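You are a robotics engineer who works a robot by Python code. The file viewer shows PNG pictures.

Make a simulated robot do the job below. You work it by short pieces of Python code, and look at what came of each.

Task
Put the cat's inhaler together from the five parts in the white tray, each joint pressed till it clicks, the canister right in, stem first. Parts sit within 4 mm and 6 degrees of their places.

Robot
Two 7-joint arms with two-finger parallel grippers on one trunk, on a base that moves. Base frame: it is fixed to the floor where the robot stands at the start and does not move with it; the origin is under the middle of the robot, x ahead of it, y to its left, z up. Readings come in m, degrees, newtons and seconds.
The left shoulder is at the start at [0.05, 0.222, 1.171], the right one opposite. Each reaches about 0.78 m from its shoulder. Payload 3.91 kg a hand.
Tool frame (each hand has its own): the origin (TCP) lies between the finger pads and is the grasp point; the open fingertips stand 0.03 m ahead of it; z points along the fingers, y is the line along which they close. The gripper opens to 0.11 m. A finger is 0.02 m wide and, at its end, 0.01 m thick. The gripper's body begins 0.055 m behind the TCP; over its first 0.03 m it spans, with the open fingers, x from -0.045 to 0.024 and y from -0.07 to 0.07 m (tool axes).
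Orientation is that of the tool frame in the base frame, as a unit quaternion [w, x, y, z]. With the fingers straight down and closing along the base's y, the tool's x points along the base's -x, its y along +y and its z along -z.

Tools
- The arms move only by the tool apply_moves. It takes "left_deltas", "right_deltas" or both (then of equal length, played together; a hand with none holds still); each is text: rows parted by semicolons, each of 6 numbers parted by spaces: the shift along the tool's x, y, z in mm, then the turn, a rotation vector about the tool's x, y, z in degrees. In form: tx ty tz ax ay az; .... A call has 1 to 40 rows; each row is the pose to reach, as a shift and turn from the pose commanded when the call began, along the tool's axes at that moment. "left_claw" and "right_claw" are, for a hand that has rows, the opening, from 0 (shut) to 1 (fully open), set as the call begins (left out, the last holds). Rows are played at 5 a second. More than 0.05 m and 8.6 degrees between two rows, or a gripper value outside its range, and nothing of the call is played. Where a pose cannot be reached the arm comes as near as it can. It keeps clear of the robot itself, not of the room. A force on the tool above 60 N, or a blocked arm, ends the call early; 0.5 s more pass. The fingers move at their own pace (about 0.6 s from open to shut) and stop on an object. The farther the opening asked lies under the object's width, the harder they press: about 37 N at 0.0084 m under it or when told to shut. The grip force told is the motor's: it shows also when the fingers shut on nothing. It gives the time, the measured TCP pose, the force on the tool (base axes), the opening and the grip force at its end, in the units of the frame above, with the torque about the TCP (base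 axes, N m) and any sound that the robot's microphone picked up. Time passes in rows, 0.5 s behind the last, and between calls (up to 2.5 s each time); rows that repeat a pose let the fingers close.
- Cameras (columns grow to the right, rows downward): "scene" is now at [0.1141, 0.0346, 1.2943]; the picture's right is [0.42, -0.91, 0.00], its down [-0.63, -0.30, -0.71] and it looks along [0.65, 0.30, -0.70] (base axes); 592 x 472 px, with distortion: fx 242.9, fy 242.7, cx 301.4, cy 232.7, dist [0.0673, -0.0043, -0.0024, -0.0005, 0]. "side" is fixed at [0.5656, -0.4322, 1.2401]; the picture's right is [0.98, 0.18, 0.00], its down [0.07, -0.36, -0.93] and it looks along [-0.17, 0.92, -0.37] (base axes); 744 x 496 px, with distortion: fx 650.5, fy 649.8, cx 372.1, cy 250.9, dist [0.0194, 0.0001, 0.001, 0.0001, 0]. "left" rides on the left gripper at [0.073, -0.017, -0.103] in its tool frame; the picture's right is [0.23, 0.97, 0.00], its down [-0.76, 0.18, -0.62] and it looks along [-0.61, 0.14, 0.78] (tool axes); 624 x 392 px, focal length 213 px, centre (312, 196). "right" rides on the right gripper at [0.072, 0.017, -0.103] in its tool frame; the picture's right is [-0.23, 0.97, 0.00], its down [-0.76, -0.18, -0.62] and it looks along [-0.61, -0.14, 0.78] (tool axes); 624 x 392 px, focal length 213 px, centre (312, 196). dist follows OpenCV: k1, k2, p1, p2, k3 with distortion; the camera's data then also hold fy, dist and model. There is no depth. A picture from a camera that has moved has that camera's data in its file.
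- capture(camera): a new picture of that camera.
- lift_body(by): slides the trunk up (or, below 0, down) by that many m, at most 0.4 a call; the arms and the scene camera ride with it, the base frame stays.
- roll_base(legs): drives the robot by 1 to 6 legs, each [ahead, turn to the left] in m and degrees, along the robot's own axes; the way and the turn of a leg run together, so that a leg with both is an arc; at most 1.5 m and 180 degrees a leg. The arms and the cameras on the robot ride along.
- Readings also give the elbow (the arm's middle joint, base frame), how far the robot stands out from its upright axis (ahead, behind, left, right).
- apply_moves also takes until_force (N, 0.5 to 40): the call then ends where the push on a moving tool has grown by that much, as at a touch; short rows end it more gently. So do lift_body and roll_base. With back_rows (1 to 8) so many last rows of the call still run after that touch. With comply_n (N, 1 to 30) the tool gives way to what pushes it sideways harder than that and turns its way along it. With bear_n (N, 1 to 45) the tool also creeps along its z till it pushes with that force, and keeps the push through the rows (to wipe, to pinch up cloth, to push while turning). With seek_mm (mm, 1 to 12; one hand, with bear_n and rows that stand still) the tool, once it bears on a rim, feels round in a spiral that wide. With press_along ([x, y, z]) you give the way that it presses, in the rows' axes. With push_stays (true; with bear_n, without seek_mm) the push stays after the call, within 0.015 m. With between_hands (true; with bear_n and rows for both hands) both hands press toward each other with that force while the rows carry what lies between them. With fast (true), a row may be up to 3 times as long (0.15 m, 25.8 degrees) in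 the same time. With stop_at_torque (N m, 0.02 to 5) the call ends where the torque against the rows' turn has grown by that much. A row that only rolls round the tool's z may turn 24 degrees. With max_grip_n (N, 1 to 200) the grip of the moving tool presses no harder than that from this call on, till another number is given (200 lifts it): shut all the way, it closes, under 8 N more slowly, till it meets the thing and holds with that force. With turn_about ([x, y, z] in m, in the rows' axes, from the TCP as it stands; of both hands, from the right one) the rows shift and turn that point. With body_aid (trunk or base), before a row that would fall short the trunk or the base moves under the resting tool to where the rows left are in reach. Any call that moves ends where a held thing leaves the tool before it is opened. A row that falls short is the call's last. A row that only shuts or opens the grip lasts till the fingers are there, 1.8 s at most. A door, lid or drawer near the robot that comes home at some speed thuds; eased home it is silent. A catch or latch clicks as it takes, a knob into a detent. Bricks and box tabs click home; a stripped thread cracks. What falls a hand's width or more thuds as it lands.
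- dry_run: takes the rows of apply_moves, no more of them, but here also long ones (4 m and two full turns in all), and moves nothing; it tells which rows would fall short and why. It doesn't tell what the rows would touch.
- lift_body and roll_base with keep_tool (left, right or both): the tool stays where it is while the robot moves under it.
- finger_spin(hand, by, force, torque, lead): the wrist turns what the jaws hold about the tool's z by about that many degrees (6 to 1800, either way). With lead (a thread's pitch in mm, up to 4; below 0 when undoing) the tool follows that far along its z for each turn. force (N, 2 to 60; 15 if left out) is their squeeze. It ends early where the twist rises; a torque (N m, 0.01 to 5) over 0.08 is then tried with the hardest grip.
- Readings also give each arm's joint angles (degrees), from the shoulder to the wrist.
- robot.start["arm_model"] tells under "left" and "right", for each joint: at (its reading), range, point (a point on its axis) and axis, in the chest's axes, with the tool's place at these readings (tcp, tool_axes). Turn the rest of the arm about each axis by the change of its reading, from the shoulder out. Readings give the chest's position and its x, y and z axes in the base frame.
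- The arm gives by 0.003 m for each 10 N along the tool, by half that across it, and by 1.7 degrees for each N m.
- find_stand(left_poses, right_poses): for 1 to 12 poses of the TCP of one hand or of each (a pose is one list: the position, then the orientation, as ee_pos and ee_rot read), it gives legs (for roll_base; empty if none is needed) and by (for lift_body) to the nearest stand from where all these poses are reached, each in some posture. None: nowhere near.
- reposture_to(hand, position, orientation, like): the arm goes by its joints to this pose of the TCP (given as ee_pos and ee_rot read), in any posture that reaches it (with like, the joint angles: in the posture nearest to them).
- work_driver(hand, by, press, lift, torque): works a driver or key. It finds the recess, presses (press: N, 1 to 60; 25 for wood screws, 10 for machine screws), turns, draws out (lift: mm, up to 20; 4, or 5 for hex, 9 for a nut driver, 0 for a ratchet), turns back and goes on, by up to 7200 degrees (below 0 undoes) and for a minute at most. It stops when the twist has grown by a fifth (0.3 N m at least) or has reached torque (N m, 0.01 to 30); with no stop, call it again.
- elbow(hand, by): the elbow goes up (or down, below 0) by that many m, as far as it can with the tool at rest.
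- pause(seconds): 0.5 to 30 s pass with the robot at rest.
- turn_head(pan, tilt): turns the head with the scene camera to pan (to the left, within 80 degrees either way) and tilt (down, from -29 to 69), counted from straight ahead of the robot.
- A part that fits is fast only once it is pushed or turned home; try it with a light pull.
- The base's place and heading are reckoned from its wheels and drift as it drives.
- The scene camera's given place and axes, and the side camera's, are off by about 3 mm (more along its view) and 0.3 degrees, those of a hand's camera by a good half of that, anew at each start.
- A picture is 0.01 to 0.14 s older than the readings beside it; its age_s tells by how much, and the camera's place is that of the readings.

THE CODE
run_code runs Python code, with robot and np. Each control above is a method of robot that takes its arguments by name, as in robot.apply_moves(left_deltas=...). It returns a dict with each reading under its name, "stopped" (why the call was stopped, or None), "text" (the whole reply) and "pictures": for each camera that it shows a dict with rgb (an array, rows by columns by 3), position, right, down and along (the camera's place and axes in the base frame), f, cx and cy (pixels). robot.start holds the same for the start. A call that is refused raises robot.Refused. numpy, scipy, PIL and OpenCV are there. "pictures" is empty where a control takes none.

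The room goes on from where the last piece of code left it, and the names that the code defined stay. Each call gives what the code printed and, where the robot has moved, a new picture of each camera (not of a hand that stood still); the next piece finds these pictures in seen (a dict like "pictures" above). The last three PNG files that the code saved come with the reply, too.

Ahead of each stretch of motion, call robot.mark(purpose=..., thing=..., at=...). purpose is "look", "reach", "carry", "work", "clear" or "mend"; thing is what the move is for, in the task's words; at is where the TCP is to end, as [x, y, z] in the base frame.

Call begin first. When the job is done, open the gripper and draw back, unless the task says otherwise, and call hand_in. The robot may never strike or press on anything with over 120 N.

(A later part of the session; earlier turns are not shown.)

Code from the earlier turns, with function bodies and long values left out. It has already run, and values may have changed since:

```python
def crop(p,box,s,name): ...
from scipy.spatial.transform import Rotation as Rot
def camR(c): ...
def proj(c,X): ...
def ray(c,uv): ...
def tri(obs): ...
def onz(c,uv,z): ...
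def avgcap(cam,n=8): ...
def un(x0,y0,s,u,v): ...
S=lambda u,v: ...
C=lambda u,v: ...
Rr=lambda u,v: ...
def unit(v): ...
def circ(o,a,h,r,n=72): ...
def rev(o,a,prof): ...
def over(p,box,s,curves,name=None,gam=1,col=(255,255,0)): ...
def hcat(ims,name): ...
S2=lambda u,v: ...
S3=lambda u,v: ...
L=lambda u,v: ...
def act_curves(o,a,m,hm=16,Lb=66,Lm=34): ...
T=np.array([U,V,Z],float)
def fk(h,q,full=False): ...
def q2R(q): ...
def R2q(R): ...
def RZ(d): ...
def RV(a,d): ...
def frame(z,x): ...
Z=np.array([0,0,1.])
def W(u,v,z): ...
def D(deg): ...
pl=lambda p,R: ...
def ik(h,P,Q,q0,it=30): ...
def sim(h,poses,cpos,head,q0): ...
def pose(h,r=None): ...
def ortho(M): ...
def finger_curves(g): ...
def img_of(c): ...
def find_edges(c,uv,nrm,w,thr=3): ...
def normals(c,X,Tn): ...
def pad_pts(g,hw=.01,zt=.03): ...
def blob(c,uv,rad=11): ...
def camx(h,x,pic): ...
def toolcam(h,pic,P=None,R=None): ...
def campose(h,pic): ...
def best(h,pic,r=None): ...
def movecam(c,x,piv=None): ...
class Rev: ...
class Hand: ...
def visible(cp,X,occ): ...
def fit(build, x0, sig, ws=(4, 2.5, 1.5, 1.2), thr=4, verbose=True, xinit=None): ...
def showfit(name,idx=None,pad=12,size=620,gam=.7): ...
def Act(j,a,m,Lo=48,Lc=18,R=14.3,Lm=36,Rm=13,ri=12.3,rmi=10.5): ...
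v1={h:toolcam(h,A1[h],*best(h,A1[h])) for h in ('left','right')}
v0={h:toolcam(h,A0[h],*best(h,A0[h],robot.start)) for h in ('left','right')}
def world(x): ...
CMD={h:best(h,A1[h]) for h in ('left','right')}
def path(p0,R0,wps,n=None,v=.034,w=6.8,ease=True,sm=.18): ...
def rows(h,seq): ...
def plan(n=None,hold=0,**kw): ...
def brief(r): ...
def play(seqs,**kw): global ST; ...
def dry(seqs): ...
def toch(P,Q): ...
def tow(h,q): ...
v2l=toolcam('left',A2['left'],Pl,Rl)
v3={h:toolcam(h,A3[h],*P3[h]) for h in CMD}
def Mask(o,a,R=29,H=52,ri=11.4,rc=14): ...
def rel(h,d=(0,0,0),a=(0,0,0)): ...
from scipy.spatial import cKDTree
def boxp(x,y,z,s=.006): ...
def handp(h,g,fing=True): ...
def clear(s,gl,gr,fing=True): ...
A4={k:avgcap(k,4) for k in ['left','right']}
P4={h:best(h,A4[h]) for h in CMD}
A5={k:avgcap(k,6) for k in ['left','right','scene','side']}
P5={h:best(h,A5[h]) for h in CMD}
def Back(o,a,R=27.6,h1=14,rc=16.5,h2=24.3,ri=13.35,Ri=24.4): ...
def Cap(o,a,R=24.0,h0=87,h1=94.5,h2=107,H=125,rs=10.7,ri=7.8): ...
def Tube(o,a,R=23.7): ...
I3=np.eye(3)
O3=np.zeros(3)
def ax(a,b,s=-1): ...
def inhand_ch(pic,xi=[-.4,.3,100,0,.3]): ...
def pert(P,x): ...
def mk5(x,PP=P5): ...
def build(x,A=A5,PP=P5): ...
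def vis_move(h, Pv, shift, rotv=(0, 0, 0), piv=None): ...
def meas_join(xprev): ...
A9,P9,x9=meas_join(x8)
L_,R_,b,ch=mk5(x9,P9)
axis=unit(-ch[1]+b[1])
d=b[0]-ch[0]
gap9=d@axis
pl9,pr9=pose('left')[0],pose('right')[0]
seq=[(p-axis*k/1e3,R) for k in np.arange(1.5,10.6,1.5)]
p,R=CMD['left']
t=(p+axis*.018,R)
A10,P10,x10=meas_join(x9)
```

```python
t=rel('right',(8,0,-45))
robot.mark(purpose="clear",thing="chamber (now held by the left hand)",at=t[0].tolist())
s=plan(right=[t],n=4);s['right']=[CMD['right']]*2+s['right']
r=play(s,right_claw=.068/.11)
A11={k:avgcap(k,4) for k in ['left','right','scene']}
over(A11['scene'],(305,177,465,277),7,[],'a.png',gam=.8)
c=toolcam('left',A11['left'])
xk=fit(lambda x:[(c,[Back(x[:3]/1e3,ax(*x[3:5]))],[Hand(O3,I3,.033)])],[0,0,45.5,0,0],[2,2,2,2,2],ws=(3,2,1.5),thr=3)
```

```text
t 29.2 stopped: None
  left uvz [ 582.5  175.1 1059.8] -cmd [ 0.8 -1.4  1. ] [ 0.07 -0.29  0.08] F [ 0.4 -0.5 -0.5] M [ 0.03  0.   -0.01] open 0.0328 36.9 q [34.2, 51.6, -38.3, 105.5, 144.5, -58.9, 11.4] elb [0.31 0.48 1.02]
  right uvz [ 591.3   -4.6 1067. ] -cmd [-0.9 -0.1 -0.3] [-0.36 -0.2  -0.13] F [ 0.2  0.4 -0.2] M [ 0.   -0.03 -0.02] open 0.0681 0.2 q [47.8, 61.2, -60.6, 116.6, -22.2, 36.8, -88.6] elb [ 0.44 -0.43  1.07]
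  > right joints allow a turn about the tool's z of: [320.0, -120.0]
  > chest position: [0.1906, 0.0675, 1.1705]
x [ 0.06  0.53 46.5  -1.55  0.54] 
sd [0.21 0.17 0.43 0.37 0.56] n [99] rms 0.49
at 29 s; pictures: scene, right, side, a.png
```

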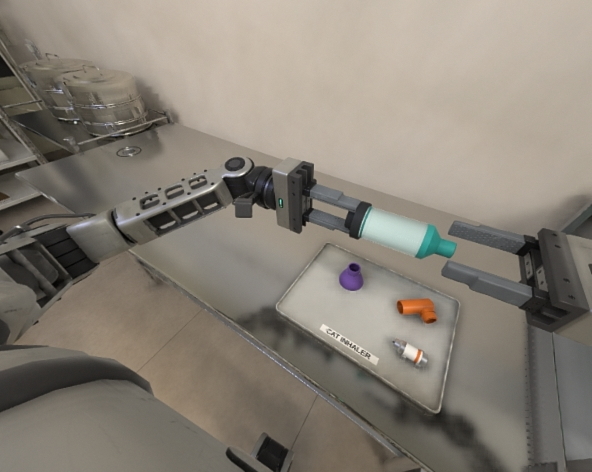

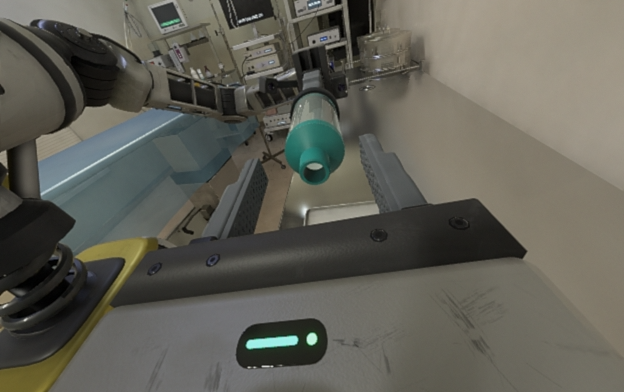

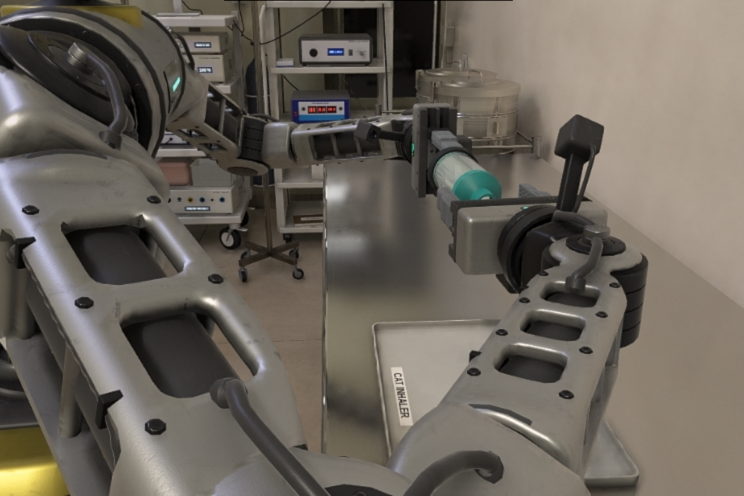

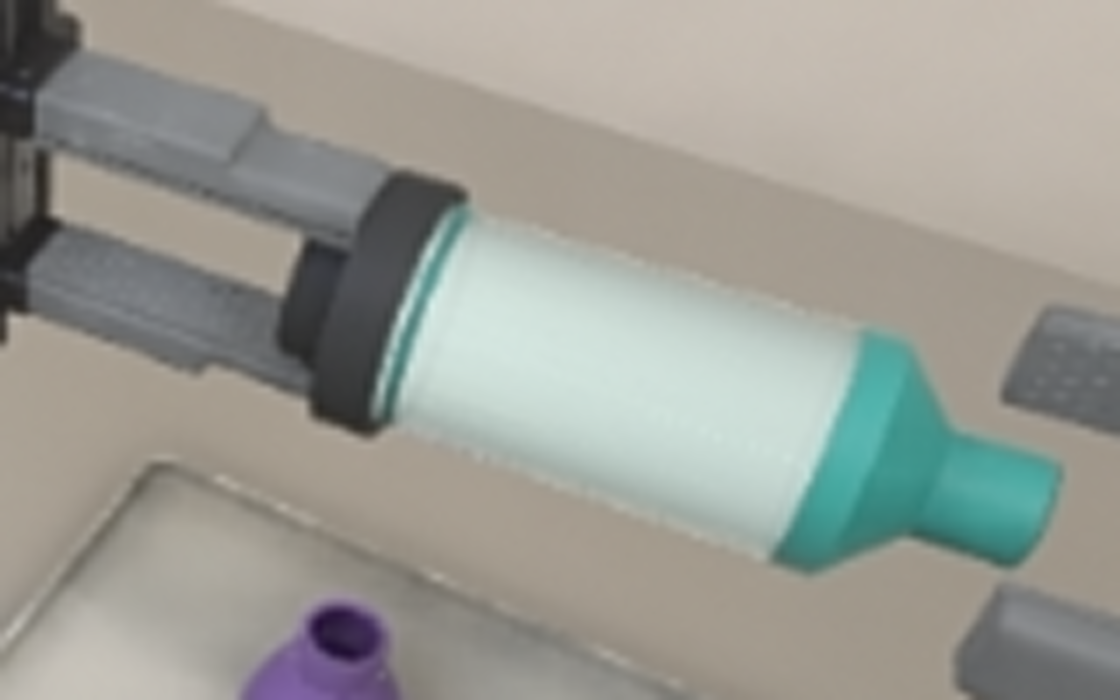

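```python
A11['side']=avgcap('side',4)
for v in A11.values(): img_of(v)
P11={h:best(h,A11[h]) for h in CMD}
def Unit(o,a,dep=9.7):
    # o: back piece mouth centre, a: towards the spout
    a=unit(a);c0=o-a*dep/1e3;t=Tube(c0,a);t.occ=True;t.circles=[];return [Back(o,-a),Cap(c0,a),t]
def build11(x):
    L_=P11['left'];R_=pert(P11['right'],x[5:11]);ps=Unit(L_[0]+L_[1]@x[:3]/1e3,L_[1]@ax(*x[3:5],1));oc=[Hand(*L_,.033),Hand(*R_,.068)]
    return [(toolcam('left',A11['left'],*L_),ps,oc),(toolcam('right',A11['right'],*R_),ps,oc),(movecam(A11['scene'],np.r_[x[11:14],0,0,0]),ps,oc),(movecam(A11['side'],np.r_[x[14:17],0,0,0]),ps,oc)]
x11=fit(build11,np.r_[.5,.1,45.7,-.5,0, 1.5,-2.5,0,0,0,0, 2,-3,2,2,2,0],[.6,.5,.7,1,1]+[1.5]*3+[.25]*3+[3]*6,ws=(3,2,1.5,1.2))
showfit('a.png',size=400)
aL=ax(*x11[3:5],1);tipL=x11[:3]/1e3+aL*.1153;print(tipL)
MK=W(.6618,.1498,.802)
def align(R,a,to): 
    v=np.cross(R@a,to);return Rot.from_rotvec(v/max(1e-9,np.linalg.norm(v))*np.arctan2(np.linalg.norm(v),(R@a)@to)).as_matrix()@R
RLm=align(frame(-Z,D(185)),aL,-Z);PLm=MK+Z*(.052+.016)-RLm@tipL
RRw=frame(-Z*np.cos(.6)+D(112)*np.sin(.6),D(112));PRw=W(.635,-.03,1.01)
s=plan(left=[(PLm+Z*.022,RLm),(PLm,RLm)],right=[(PRw,RRw)],w=5.5,v=.02)
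print(len(s['left']),clear(s,.033,.05));dry(s)
print([np.round(T@(p+R@tipL)*1000) for p,R in s['left']])
hp=handp('right',.05)@RRw.T+PRw
for k in ('side','scene'):
    uv=proj(A11[k],hp);m=proj(A11[k],[MK+Z*.052,MK+Z*.09]);print(k,m,cKDTree(uv).query(m)[0])
```

```text
x [ 0.69  0.09 45.64 -0.58 -0.03  1.62 -3.31 -0.04  0.05  0.   -0.11  3.86 -4.61  2.3   3.77  3.62 -0.13] 
sd [0.14 0.09 0.33 0.09 0.08 0.27 0.49 0.32 0.13 0.25 0.11 0.49 0.33 0.42 0.25 2.15 0.51] n [161, 253, 223, 154] rms 0.48
[-0.0005  0.      0.1609]
23 [121, 119, 117, 114, 112, 109, 107, 105, 104, 103, 103, 103, 103, 104, 105, 107, 109, 95, 79, 66, 61, 59, 59]
every row is in reach
[array([ 592.,   16., 1058.]), array([ 594.,   15., 1052.]), array([ 597.,   15., 1043.]), array([ 601.,   15., 1030.]), array([ 605.,   17., 1015.]), array([ 610.,   20., 1002.]), array([614.,  24., 988.]), array([618.,  29., 975.]), array([622.,  35., 963.]), array([626.,  42., 952.]), array([630.,  50., 941.]), array([634.,  59., 931.]), array([638.,  69., 922.]), array([641.,  80., 915.]), array([645.,  91., 908.]), array([648., 103., 902.]), array([652., 115., 898.]), array([655., 127., 895.]), array([659., 139., 893.]), array([661., 148., 888.]), array([662., 150., 879.]), array([662., 150., 872.]), array([662., 150., 870.])]
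side [[509.1358 328.2367]
 [511.4907 300.7036]] [24.2383  0.7612]
scene [[355.7113 266.3797]
 [358.4561 255.4797]] [97.252  93.7684]
at 29 s; pictures: scene, side, a.png
```

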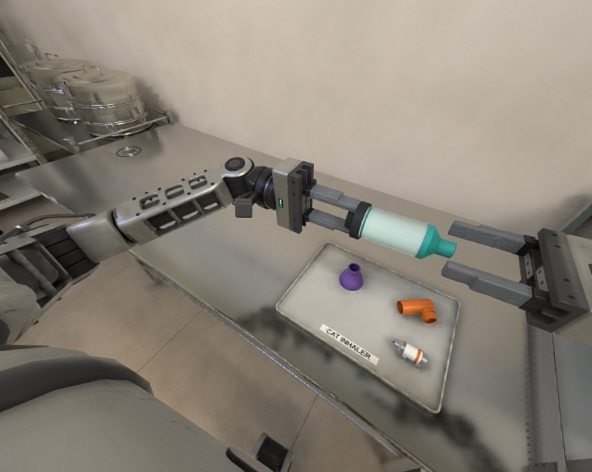

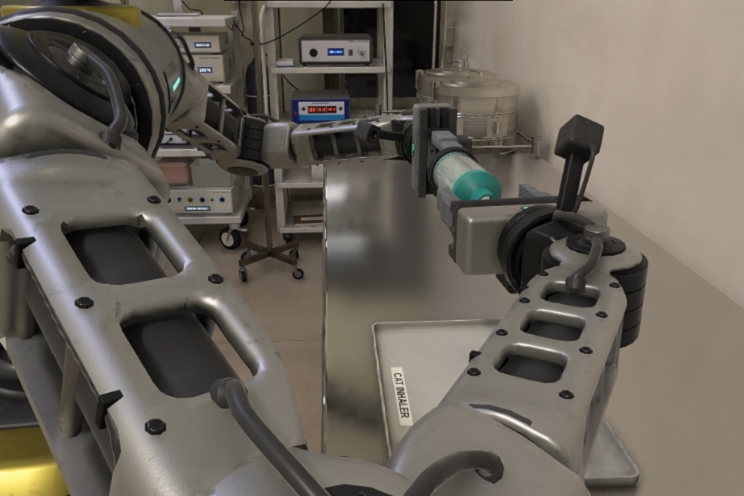

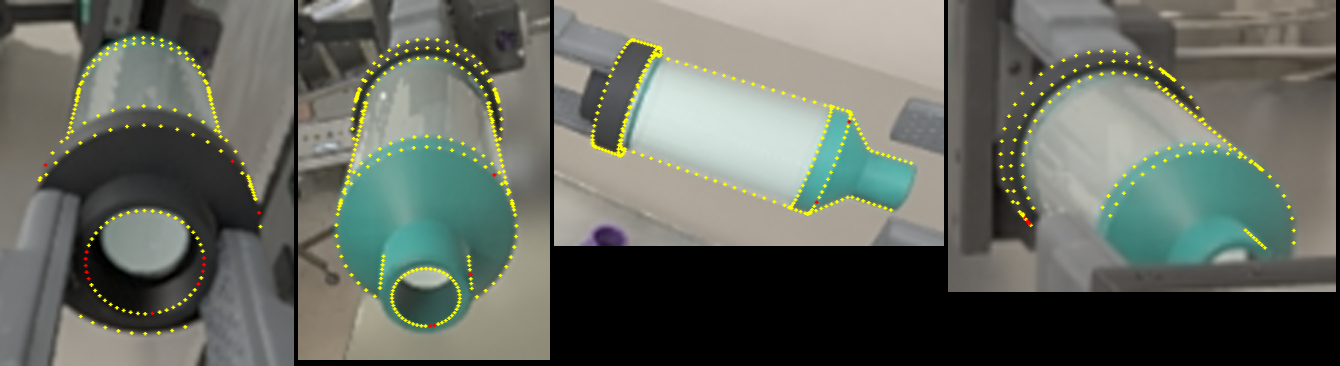

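```python
PLm=MK+Z*(.052+.006)-RLm@tipL;PRw=W(.63,-.035,1.045)
s=plan(left=[(PLm+Z*.028,RLm),(PLm,RLm)],right=[(PRw,RRw)],w=5.5,v=.014,hold=1)
print(len(s['left']),min(clear(s,.033,.068)))
robot.mark(purpose="carry",thing="chamber's spout into the purple mask",at=(PLm-Z*.02).tolist())
r=play(s)
def look(cams=('left','right','scene','side'),n=6):
    A={k:avgcap(k,n) for k in cams}
    for v in A.values(): img_of(v)
    return A,{h:best(h,A[h]) for h in CMD if h in A}
def mk12(x,PP):
    L_=PP['left'];R_=pert(PP['right'],x[5:11]);o=L_[0]+L_[1]@x[:3]/1e3;a=L_[1]@ax(*x[3:5],1);return L_,R_,o,a,W(*x[17:20]/1e3)
def Mask(o,a,R=29,H=52,ri=11.6,rc=14): return Rev(o,a,[(0,R),(8,R-1.5),(16,R-4),(26,R-8.5),(H-15,rc),(H,rc)],[(0,26),(H-16,9),(H-15,ri),(H,ri)],[(0,R),(H,ri)],[4])
def build12(x,A,PP):
    L_,R_,o,a,m=mk12(x,PP);ps=Unit(o,a)+[Mask(m,Z,rc=x[20])];oc=[Hand(*L_,.033),Hand(*R_,.068)]
    return [(toolcam('left',A['left'],*L_),ps,oc),(toolcam('right',A['right'],*R_),ps,oc),(movecam(A['scene'],np.r_[x[11:14],0,0,0]),ps,oc),(movecam(A['side'],np.r_[x[14:17],0,0,0]),ps,oc)]
def meas_mask(xi=None):
    A,PP=look()
    x=fit(lambda x:build12(x,A,PP),np.r_[x11[:5], 0,0,0,0,0,0, 2.8,-3,1.5,2.3,2.4,-.7, 661.8,149.8,802,14],[.4,.3,.5,.7,.7]+[1.5]*3+[.25]*3+[3]*6+[2,2,2,.5],ws=(3,2,1.5,1.2),xinit=xi)
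    L_,R_,o,a,m=mk12(x,PP);print('tip - mask top',T@(o+a*.1153-m-Z*.052)*1e3,'tilt',np.degrees(T@np.cross(a,-Z)))
    return A,PP,x
A12,P12,x12=meas_mask()
showfit('a.png',size=600)
hcat([over(A12['side'],(475,280,550,385),7,[],gam=.7),over(A12['scene'],(330,235,385,300),11,[],gam=.7)],'b.png')
```

```text
25 81
t 34.5 stopped: None
  left uvz [ 663.5  150.2 1022.6] -cmd [0.6 0.4 1.7] [ 0.17 -0.13  0.1 ] F [ 0.3 -0.9 -0.3] M [-0.06 -0.04  0.02] open 0.0328 37.4 q [89.8, 21.7, -81.7, 85.7, 89.4, -98.5, 61.3] elb [0.49 0.37 1.17]
  right uvz [ 629.8  -35.6 1045.7] -cmd [-0.2 -0.6  0.7] [-0.1  -0.24 -0.23] F [-0.3  0.8 -1. ] M [ 0.   -0.03 -0.01] open 0.0681 0.0 q [88.7, 49.4, -82.2, 103.6, -63.0, 74.7, -51.9] elb [ 0.52 -0.38  1.17]
  > left joints allow a turn about the tool's z of: [230.0, -110.0]
  > right joints allow a turn about the tool's z of: [250.0, -120.0]
  > chest position: [0.1899, 0.0673, 1.171]
x [  0.65   0.1   45.89  -0.93  -0.26   1.05   0.45  -0.39  -0.13  -0.23  -0.09   4.67  -0.56  -2.5    4.5    2.23  -0.75 661.67 150.96 801.35  13.72] 
sd [0.14 0.09 0.28 0.11 0.1  0.81 0.9  1.05 0.18 0.15 0.22 0.95 0.51 1.15 1.23 2.55 1.66 0.21 0.2  0.64 0.24] n [193, 141, 246, 20] rms 0.49
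tip - mask top [ 1.6497 -0.4626  8.1523] tilt [0.009  0.5208 0.    ]
at 35 s; pictures: scene, right, left, side, a.png, b.png
```

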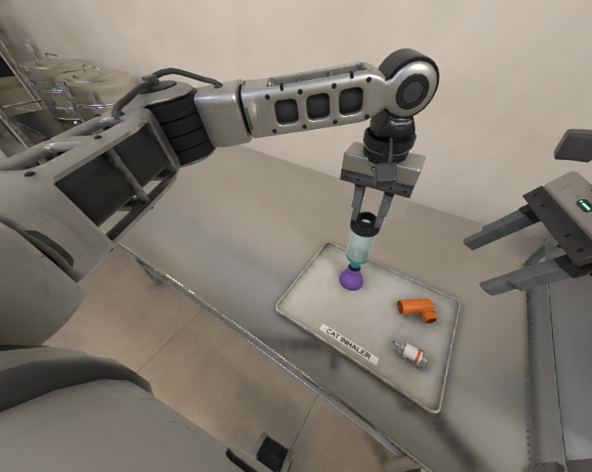

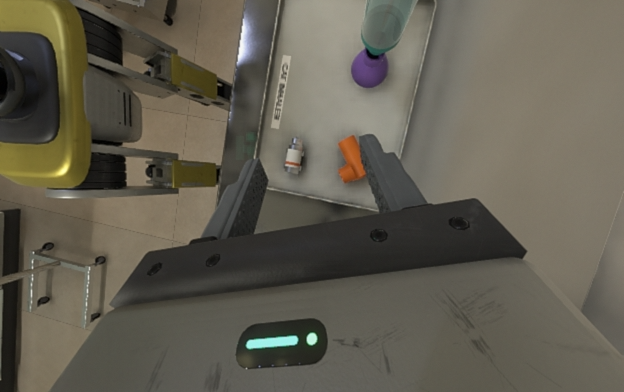

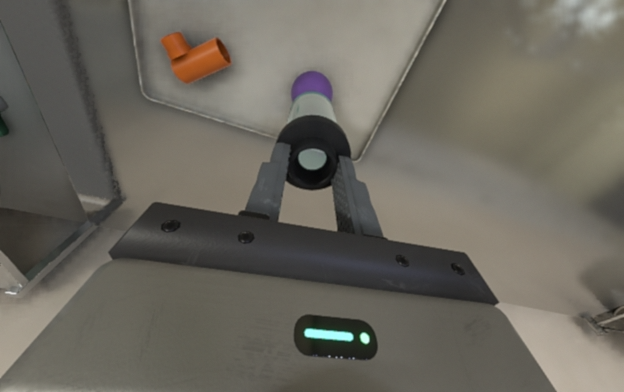

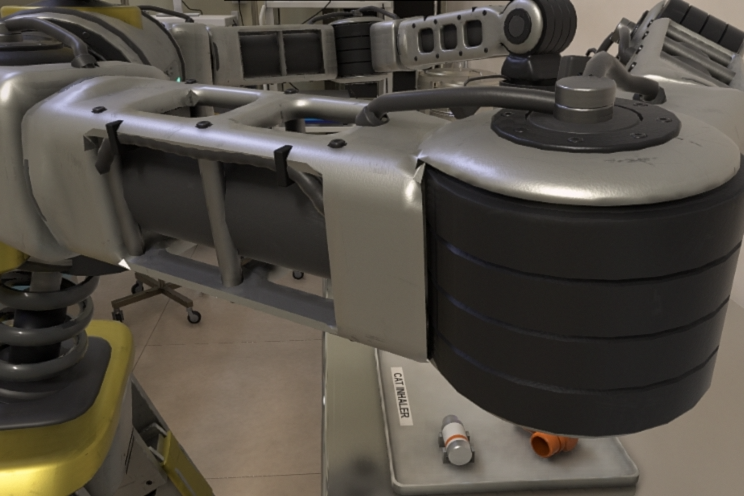

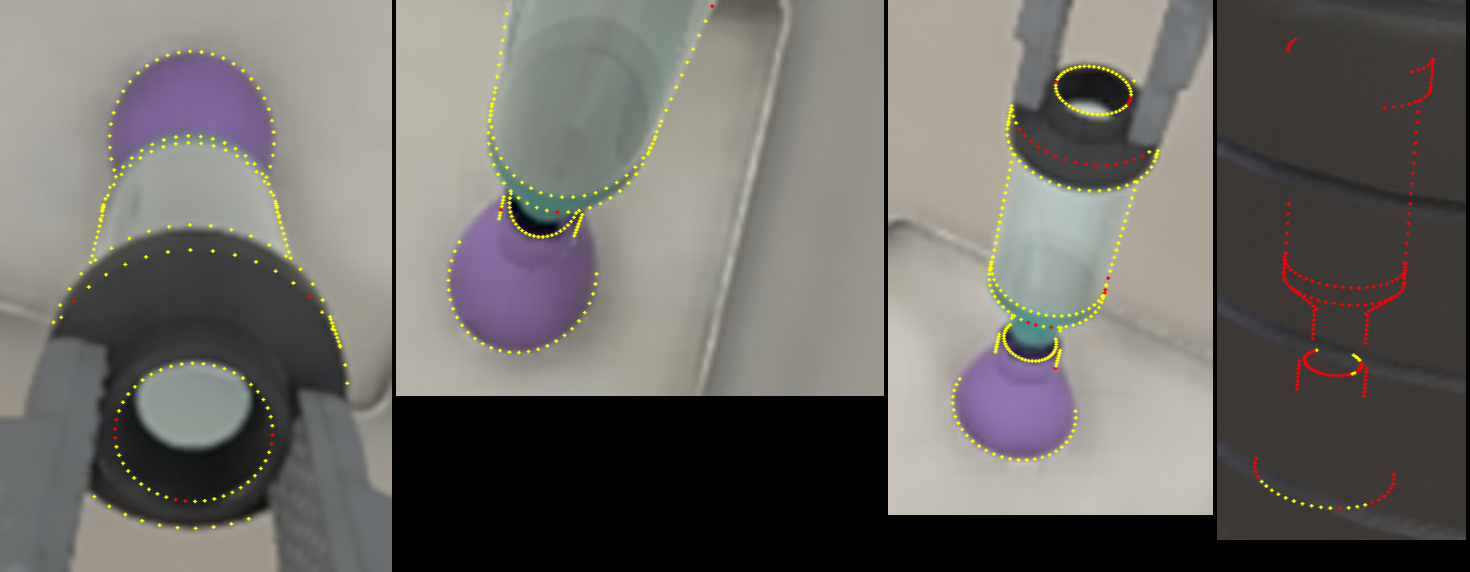

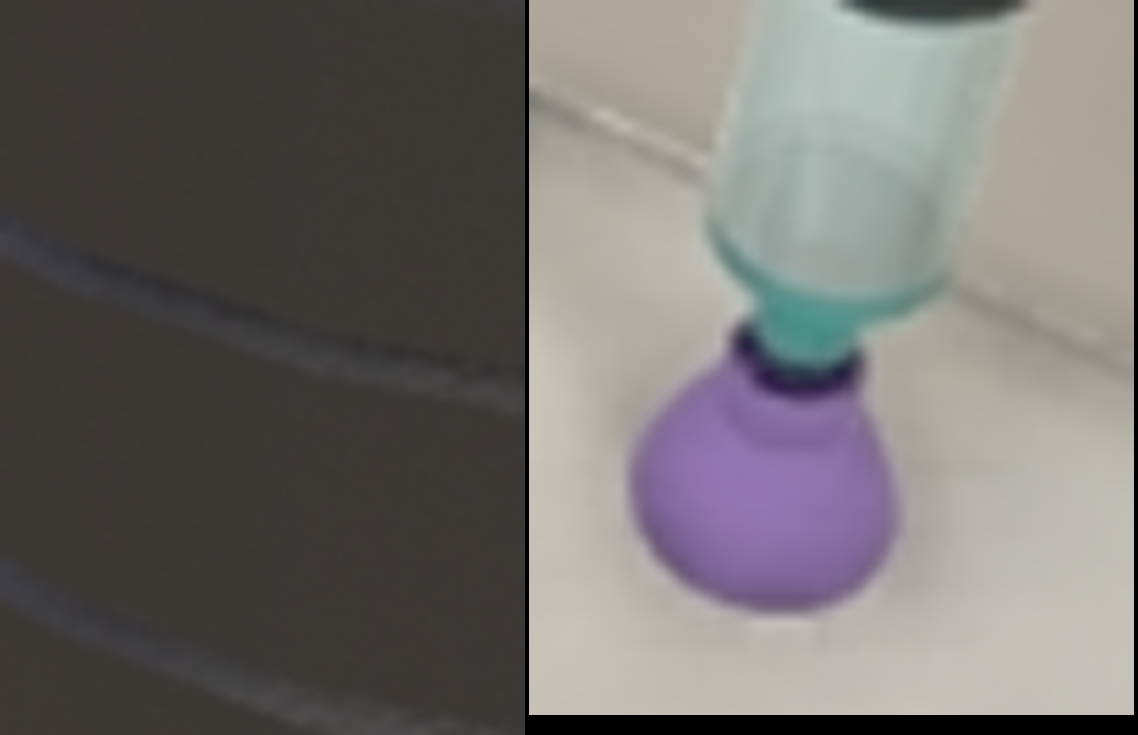

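```python
_b12=build12
build12=lambda x,A,PP:_b12(x,A,PP)[:3]
L_,R_,o,a,m=mk12(x12,P12);tip=o+a*.1153
t=vis_move('left',L_,m+Z*.0535-tip,.7*np.degrees(np.cross(a,-Z)),tip)
r=play(plan(left=[t],n=3,ease=False,hold=1))
A13,P13,x13=meas_mask(x12)
showfit('a.png',size=600)
```

```text
t 35.5 stopped: None
  left uvz [ 663.5  150.  1015.9] -cmd [ 1.1 -0.2  1.6] [-0.14 -0.01  0.1 ] F [ 0.  -0.6  0. ] M [-0.02 -0.01  0.04] open 0.0328 37.2 q [88.9, 21.9, -81.8, 85.9, 89.1, -98.0, 61.2] elb [0.49 0.38 1.17]
  right uvz [ 629.7  -35.5 1045.7] -cmd [-0.3 -0.5  0.7] [-0.04 -0.29 -0.35] F [-0.2 -0.5  0.4] M [ 0.01 -0.01 -0.01] open 0.0681 0.1 q [88.6, 49.4, -82.2, 103.6, -63.0, 74.7, -51.9] elb [ 0.52 -0.38  1.17]
  > left joints allow a turn about the tool's z of: [230.0, -110.0]
  > chest position: [0.1899, 0.0673, 1.171]
x [  0.65   0.11  45.89  -0.89  -0.32   0.88  -0.02  -0.42  -0.08  -0.19  -0.08   3.86  -1.23  -1.12   2.3    2.4   -0.7  661.63 150.85 801.35  14.03] 
sd [0.14 0.09 0.28 0.11 0.09 0.8  0.91 0.85 0.16 0.15 0.22 0.99 0.53 1.2  3.   3.   3.   0.22 0.2  0.8  0.3 ] n [196, 136, 255] rms 0.52
tip - mask top [ 0.079  -0.954   0.9894] tilt [0.3784 0.0687 0.    ]
at 36 s; pictures: scene, left, side, a.png
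```

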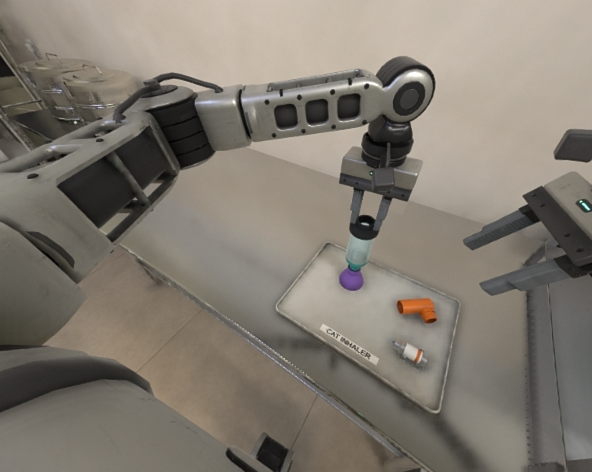

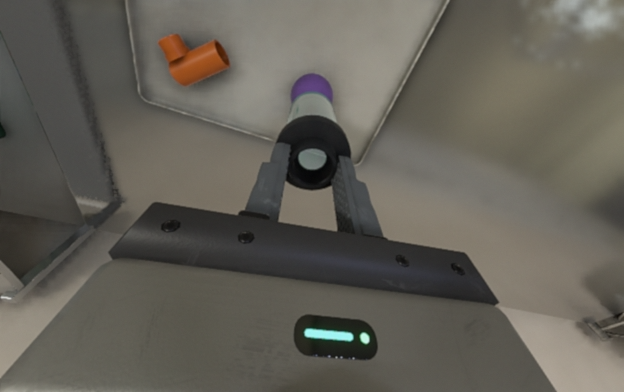

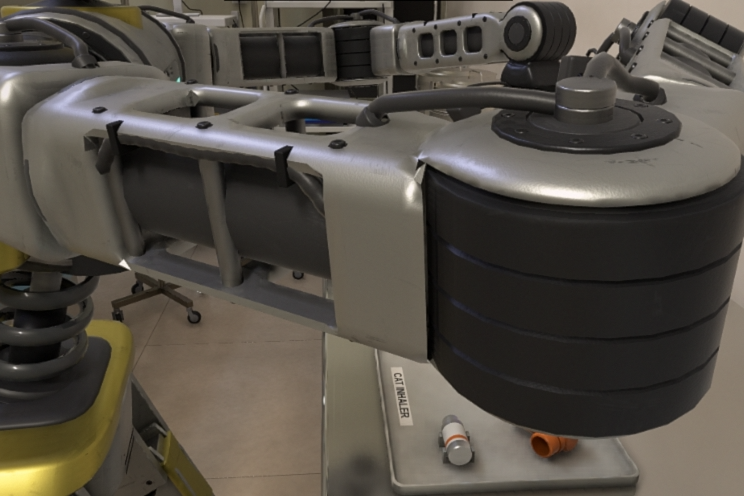

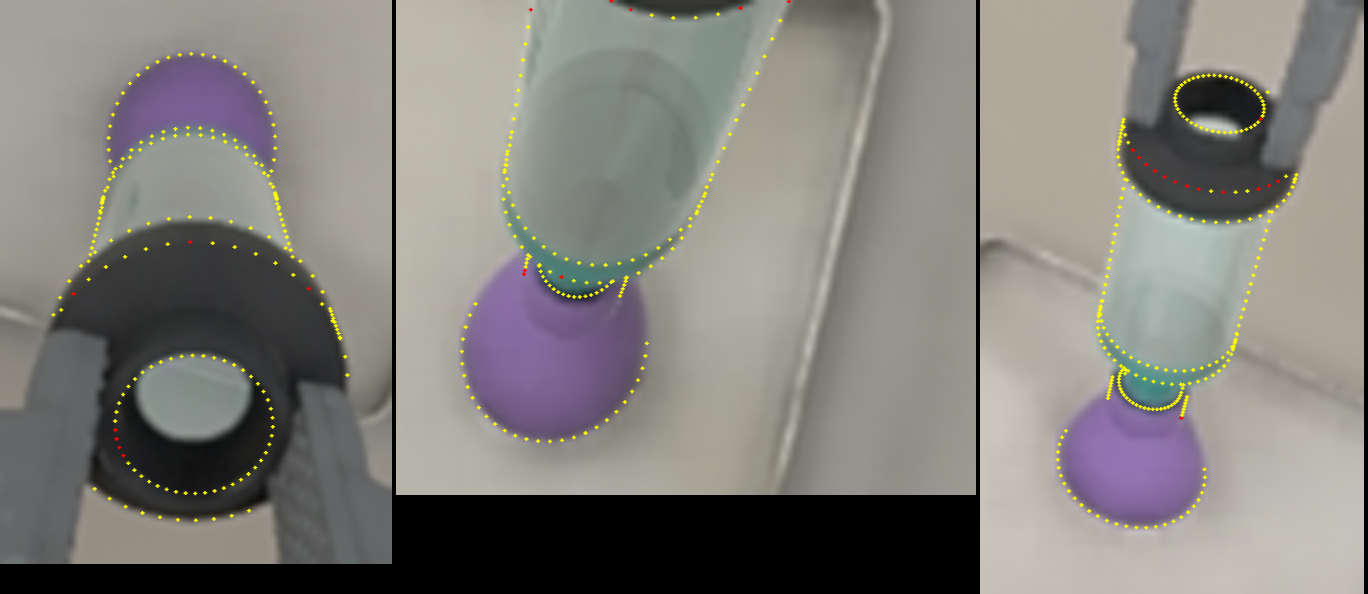

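```python
L_,R_,o,a,m=mk12(x13,P13);tip=o+a*.1153;sh=m+Z*.052-tip;gap=-sh[2];sh[2]=0
t0=vis_move('left',L_,.9*sh,.7*np.degrees(np.cross(a,-Z)),tip)
seq=[(t0[0]-Z*k/1e3,t0[1]) for k in (0,1,2,3.5,5,7,9,11)]
robot.mark(purpose="work",thing="press the chamber's spout into the mask till it clicks",at=(t0[0]-Z*.016).tolist())
z13=pose('left')[0][2]
r=play({'left':seq},until_force=7)
print('depth',(z13-pose('left')[0][2]-gap)*1e3)
```

```text
t 37.4 stopped: None
  left uvz [ 661.8  149.1 1003.4] -cmd [-0.6 -1.3  0.1] [-0.05  0.14  0.1 ] F [ 0.3 -0.6 -0.7] M [ 0.02 -0.05 -0.02] open 0.0328 36.7 q [87.8, 21.7, -82.5, 85.9, 88.2, -97.3, 61.3] elb [0.49 0.37 1.16]
  right uvz [ 629.8  -35.5 1045.7] -cmd [-0.2 -0.5  0.7] [-0.04 -0.29 -0.35] F [-0.  -0.2  0.5] M [-0.01  0.01  0.  ] open 0.0681 0.1 q [88.7, 49.4, -82.2, 103.6, -63.0, 74.7, -51.9] elb [ 0.52 -0.38  1.17]
  > left joints allow a turn about the tool's z of: [230.0, -110.0]
  > chest position: [0.1899, 0.0673, 1.171]
depth 11.510637030616166
at 37 s; pictures: scene, left, side
```

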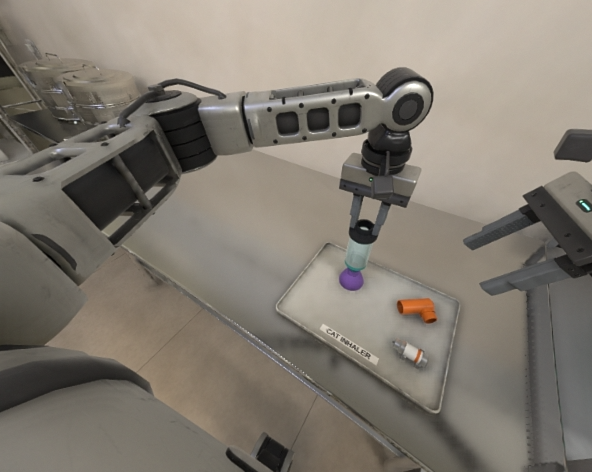

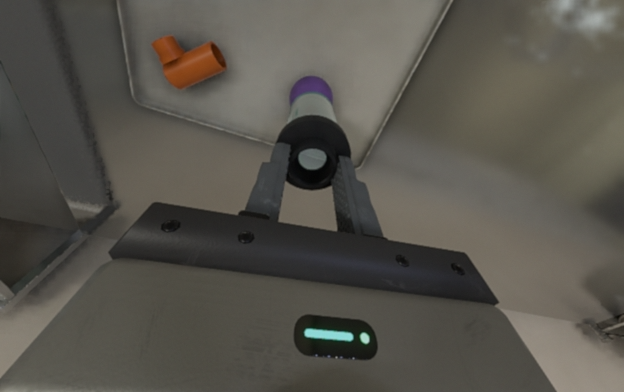

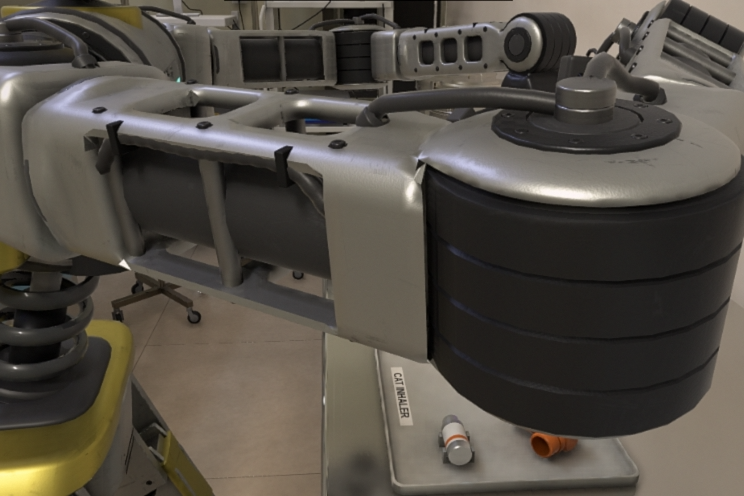

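```python
p,R=CMD['left'];r=play({'left':[(p-Z*k/1e3,R) for k in np.arange(1.25,10.1,1.25)]},until_force=25)
print('depth',(z13-pose('left')[0][2]-gap)*1e3)
```

```text
t 39.2 stopped: None
  left uvz [ 660.7  150.1 1001.5] -cmd [-1.7 -0.3  8.2] [ 0.16 -0.11  0.09] F [-2.2  1.6 15.9] M [ 0.15  0.07 -0.03] open 0.0328 36.9 q [87.4, 21.7, -82.5, 85.8, 87.7, -97.1, 61.2] elb [0.49 0.38 1.16]
  right uvz [ 628.2  -36.2 1044. ] -cmd [-1.8 -1.2 -1. ] [-0.19 -0.45 -0.39] F [ 0.7  0.  -0.5] M [-0.02 -0.   -0.02] open 0.0681 0.1 q [88.6, 49.4, -82.2, 103.6, -63.0, 74.6, -51.9] elb [ 0.52 -0.38  1.17]
  > left joints allow a turn about the tool's z of: [230.0, -110.0]
  > chest position: [0.1894, 0.0679, 1.1712]
  > heard: snap
depth 13.41063703061618
at 39 s; pictures: scene, side
```

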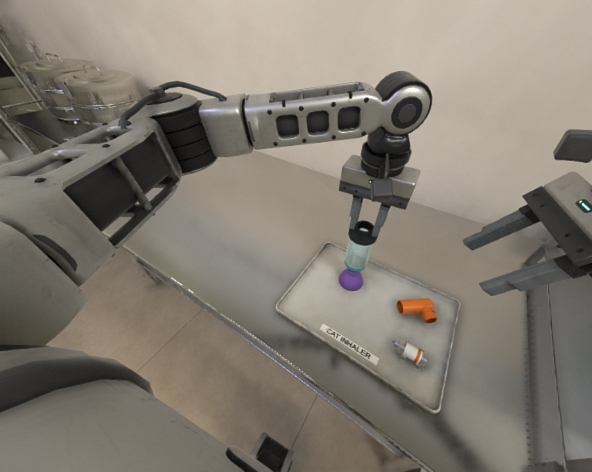

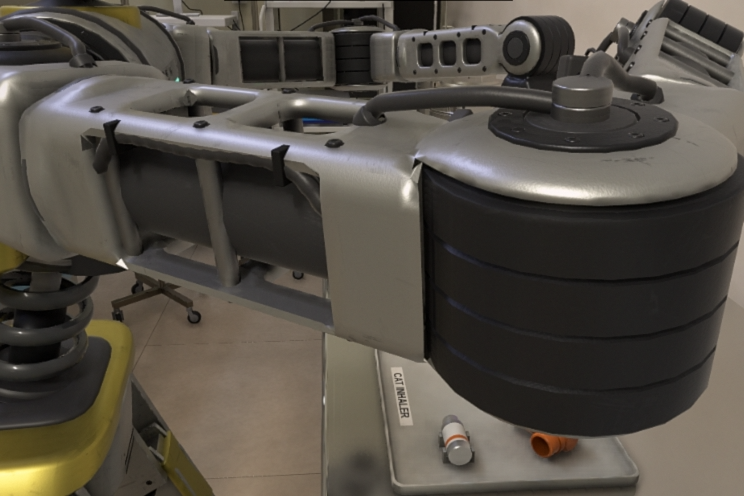

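```python
p,R=CMD['left'];Pseat=(p+Z*.008,R);t=(p+Z*.018,R)
robot.mark(purpose="work",thing="light pull to check that the mask holds",at=t[0].tolist())
r=play(plan(left=[t],n=4))
A14,P14=look(('left','right','scene'))
def build14(x):
    L_=P14['left'];R_=pert(P14['right'],x[5:11]);o=L_[0]+L_[1]@x[:3]/1e3;a=L_[1]@ax(*x[3:5],1);am_=L_[1]@ax(*(x[3:5]+x[15:17]),1)
    ps=Unit(o,a)+[Mask(o+a*(.1153-x[14]/1e3)+am_*.052,-am_)];oc=[Hand(*L_,.033),Hand(*R_,.068)]
    return [(toolcam('left',A14['left'],*L_),ps,oc),(toolcam('right',A14['right'],*R_),ps,oc),(movecam(A14['scene'],np.r_[x[11:14],0,0,0]),ps,oc)]
x14=fit(build14,np.r_[x13[:5],0,0,0,0,0,0,3.5,-1.5,-.5,14,0,0],[.4,.3,.7,1,1]+[1.5]*3+[.25]*3+[3]*3+[3,2,2],ws=(3,2,1.5,1.2))
L_=P14['left'];o=L_[0]+L_[1]@x14[:3]/1e3;a=L_[1]@ax(*x14[3:5],1);foot=o+a*(.1673-x14[14]/1e3);print('foot',T@foot*1e3,'tilt',np.degrees(T@np.cross(a,-Z)))
showfit('a.png',size=600)
```

```text
t 40.4 stopped: None
  left uvz [ 661.3  149.6 1011.6] -cmd [-1.1 -0.7  0.3] [-0.05  0.14 -0.02] F [ 0.   0.6 -0.4] M [-0.02  0.03  0.01] open 0.0328 36.8 q [88.4, 21.5, -81.7, 85.4, 88.6, -98.3, 61.1] elb [0.49 0.37 1.17]
  right uvz [ 630.1  -35.7 1046.4] -cmd [ 0.1 -0.7  1.4] [-0.04 -0.29 -0.35] F [ 0.6 -0.6  0.5] M [-0.01  0.   -0.02] open 0.0681 0.1 q [88.7, 49.4, -82.1, 103.6, -63.0, 74.7, -51.9] elb [ 0.52 -0.38  1.17]
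  > left joints allow a turn about the tool's z of: [230.0, -110.0]
  > chest position: [0.1897, 0.0681, 1.1703]
x [ 0.45  0.27 46.16 -1.1  -0.03  0.45  0.58 -0.34  0.21 -0.1  -0.03  6.5   0.7  -5.2  14.38  1.33 -0.2 ] 
sd [0.14 0.09 0.3  0.12 0.1  0.79 0.88 0.81 0.16 0.14 0.22 0.93 0.5  1.11 0.64 0.37 0.34] n [194, 119, 216] rms 0.48
foot [660.5775 150.7504 812.9418] tilt [-0.3158 -0.0039  0.    ]
at 40 s; pictures: scene, left, side, a.png
```

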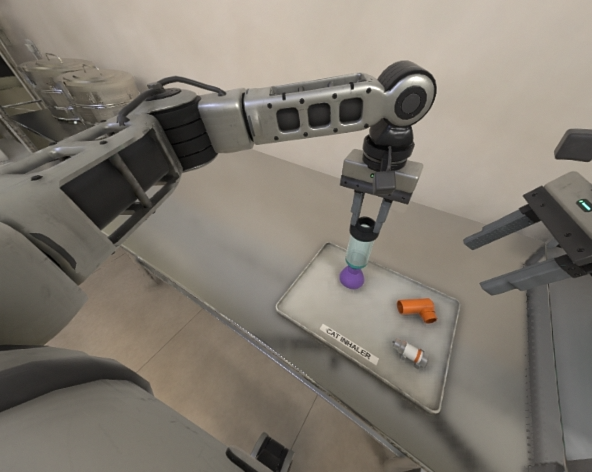

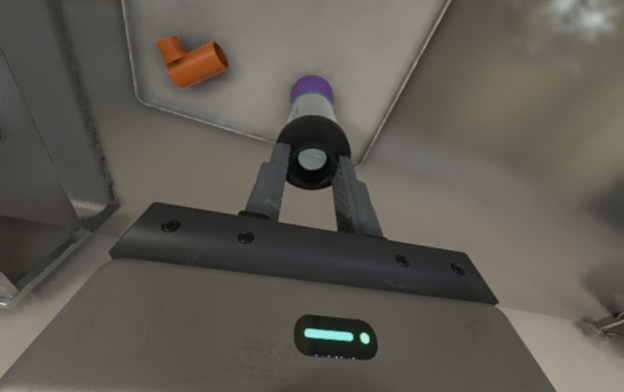

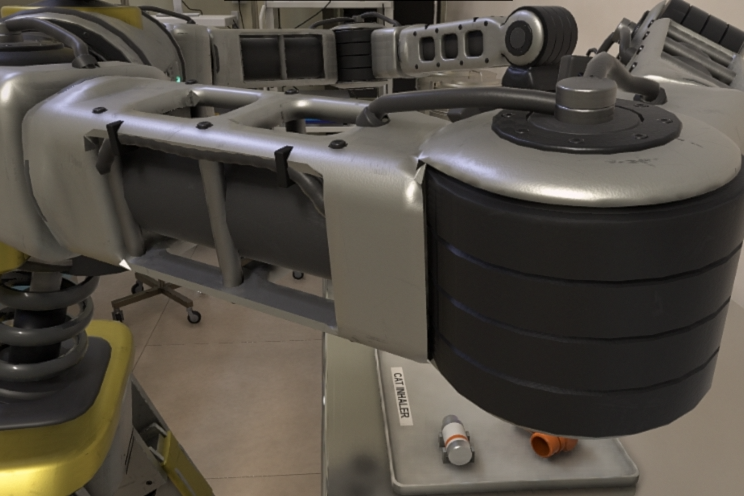

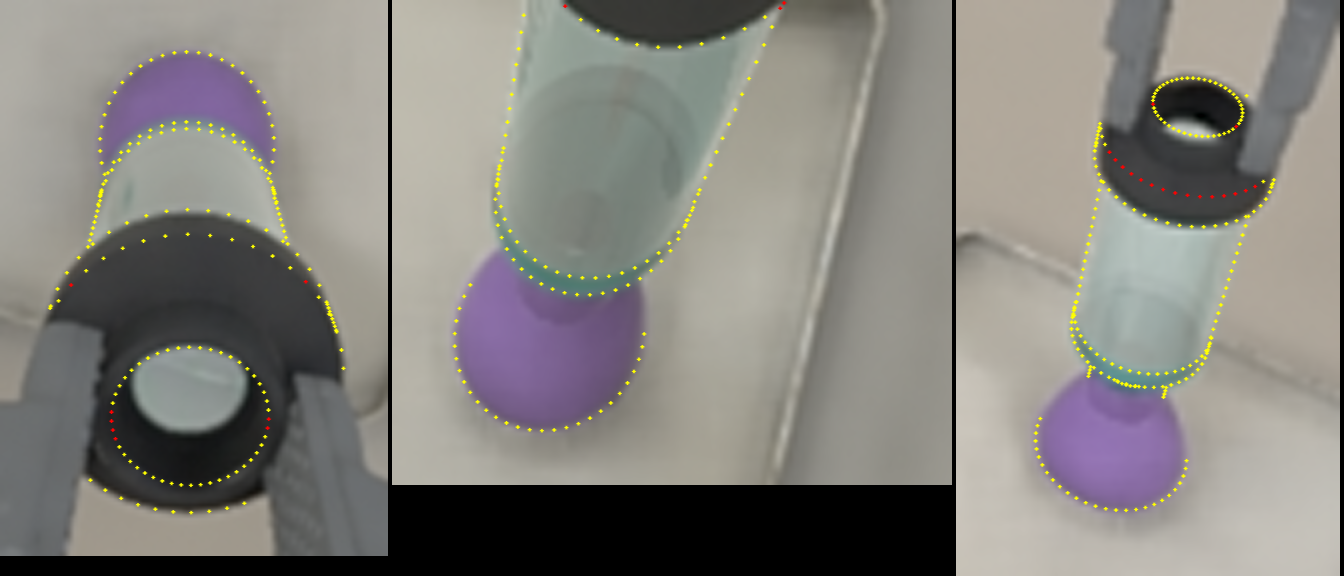

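```python
def Act(j,a,m,Lo=48.5,Lc=18,R=14.3,Lm=35,Rm=12.7,ri=12.8,rmi=10.8,Ls=21,Rs=14):
    return [Rev(j,a,[(-Lc,R-2),(-Lc+2,R),(Lo,R)],[(-Lc,-1),(-Lc+3,-1),(-Lc+3.01,ri),(Lo,ri)],[(-Lc+2,R),(Lo,ri)],[(1,30)]),
            Rev(j,m,[(0,Rs),(Ls,Rs),(Ls+.01,Rm),(Lm-1,Rm),(Lm,Rm-1)],[(0,-1),(10,-1),(10.01,rmi),(Lm,rmi)],[(Lm,rmi),(Lm-.6,Rm-.3)],[(0,12),(2,12)])]
v4={h:toolcam(h,A4[h],*P4[h]) for h in CMD};v5l=toolcam('left',A5['left'],*P5['left']);v14={h:toolcam(h,A14[h],*P14[h]) for h in CMD};v10l=toolcam('left',A10['left'],*P10['left'])
camsA=[v3['right'],v4['right'],v2l,v3['left'],v14['left'],v10l,v1['right'],v0['side']]
def buildA(x):
    ps=Act(W(*x[:3]/1e3),D(x[3])+Z*np.radians(x[14]),D(x[3]+x[4])+Z*np.radians(x[15]),*x[5:14])
    return [(movecam(c,np.r_[x[16+3*i:19+3*i],0,0,0]),ps,[]) for i,c in enumerate(camsA)]
xA=fit(buildA,np.r_[676,-5,816.5,128.5,100, 48,18.5,14.3,35,12.7,12.8,10.8,21,14, 0,0, np.zeros(21),2.2,2.4,-.7],[3,3,3,3,5]+[2,2,.4,2,.4,.4,.4,1,.4]+[3,5]+[.8]*21+[2]*3,ws=(3,2,1.5,1.2,1.2))
showfit('a.png',[0,2,3],size=500);showfit('b.png',[4,5,7],size=500)
hcat([over(A14['right'],(275,128,317,182),10,[],gam=.7),over(A10['left'],(462,102,517,152),10,[],gam=.7),over(A4['right'],(120,0,200,30),6,[],gam=.6)],'c.png')
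```

```text
x [676.51  -6.8  817.17 127.68  91.14  50.39  14.78  14.51  33.04  12.44  12.99  10.97  20.99  14.19   0.17  -1.2    0.01   0.9   -0.1   -0.17  -0.29   0.04
   0.5   -1.38  -0.45   0.11   0.32   0.29   0.54  -0.27   0.98  -0.58   0.46  -0.96  -0.36   0.21   0.16   1.55   3.39  -0.7 ] 
sd [0.44 0.46 0.6  0.11 0.33 0.22 0.19 0.06 0.11 0.06 0.08 0.14 1.   0.1  0.21 0.27 0.36 0.34 0.43 0.36 0.34 0.43 0.5  0.39 0.46 0.6  0.41 0.5  0.37 0.36 0.59
 0.47 0.51 0.53 0.4  0.36 0.71 0.47 1.57 1.01] n [187, 191, 223, 99, 187, 188, 224, 200] rms 0.48
at 40 s; pictures: a.png, b.png, c.png
```

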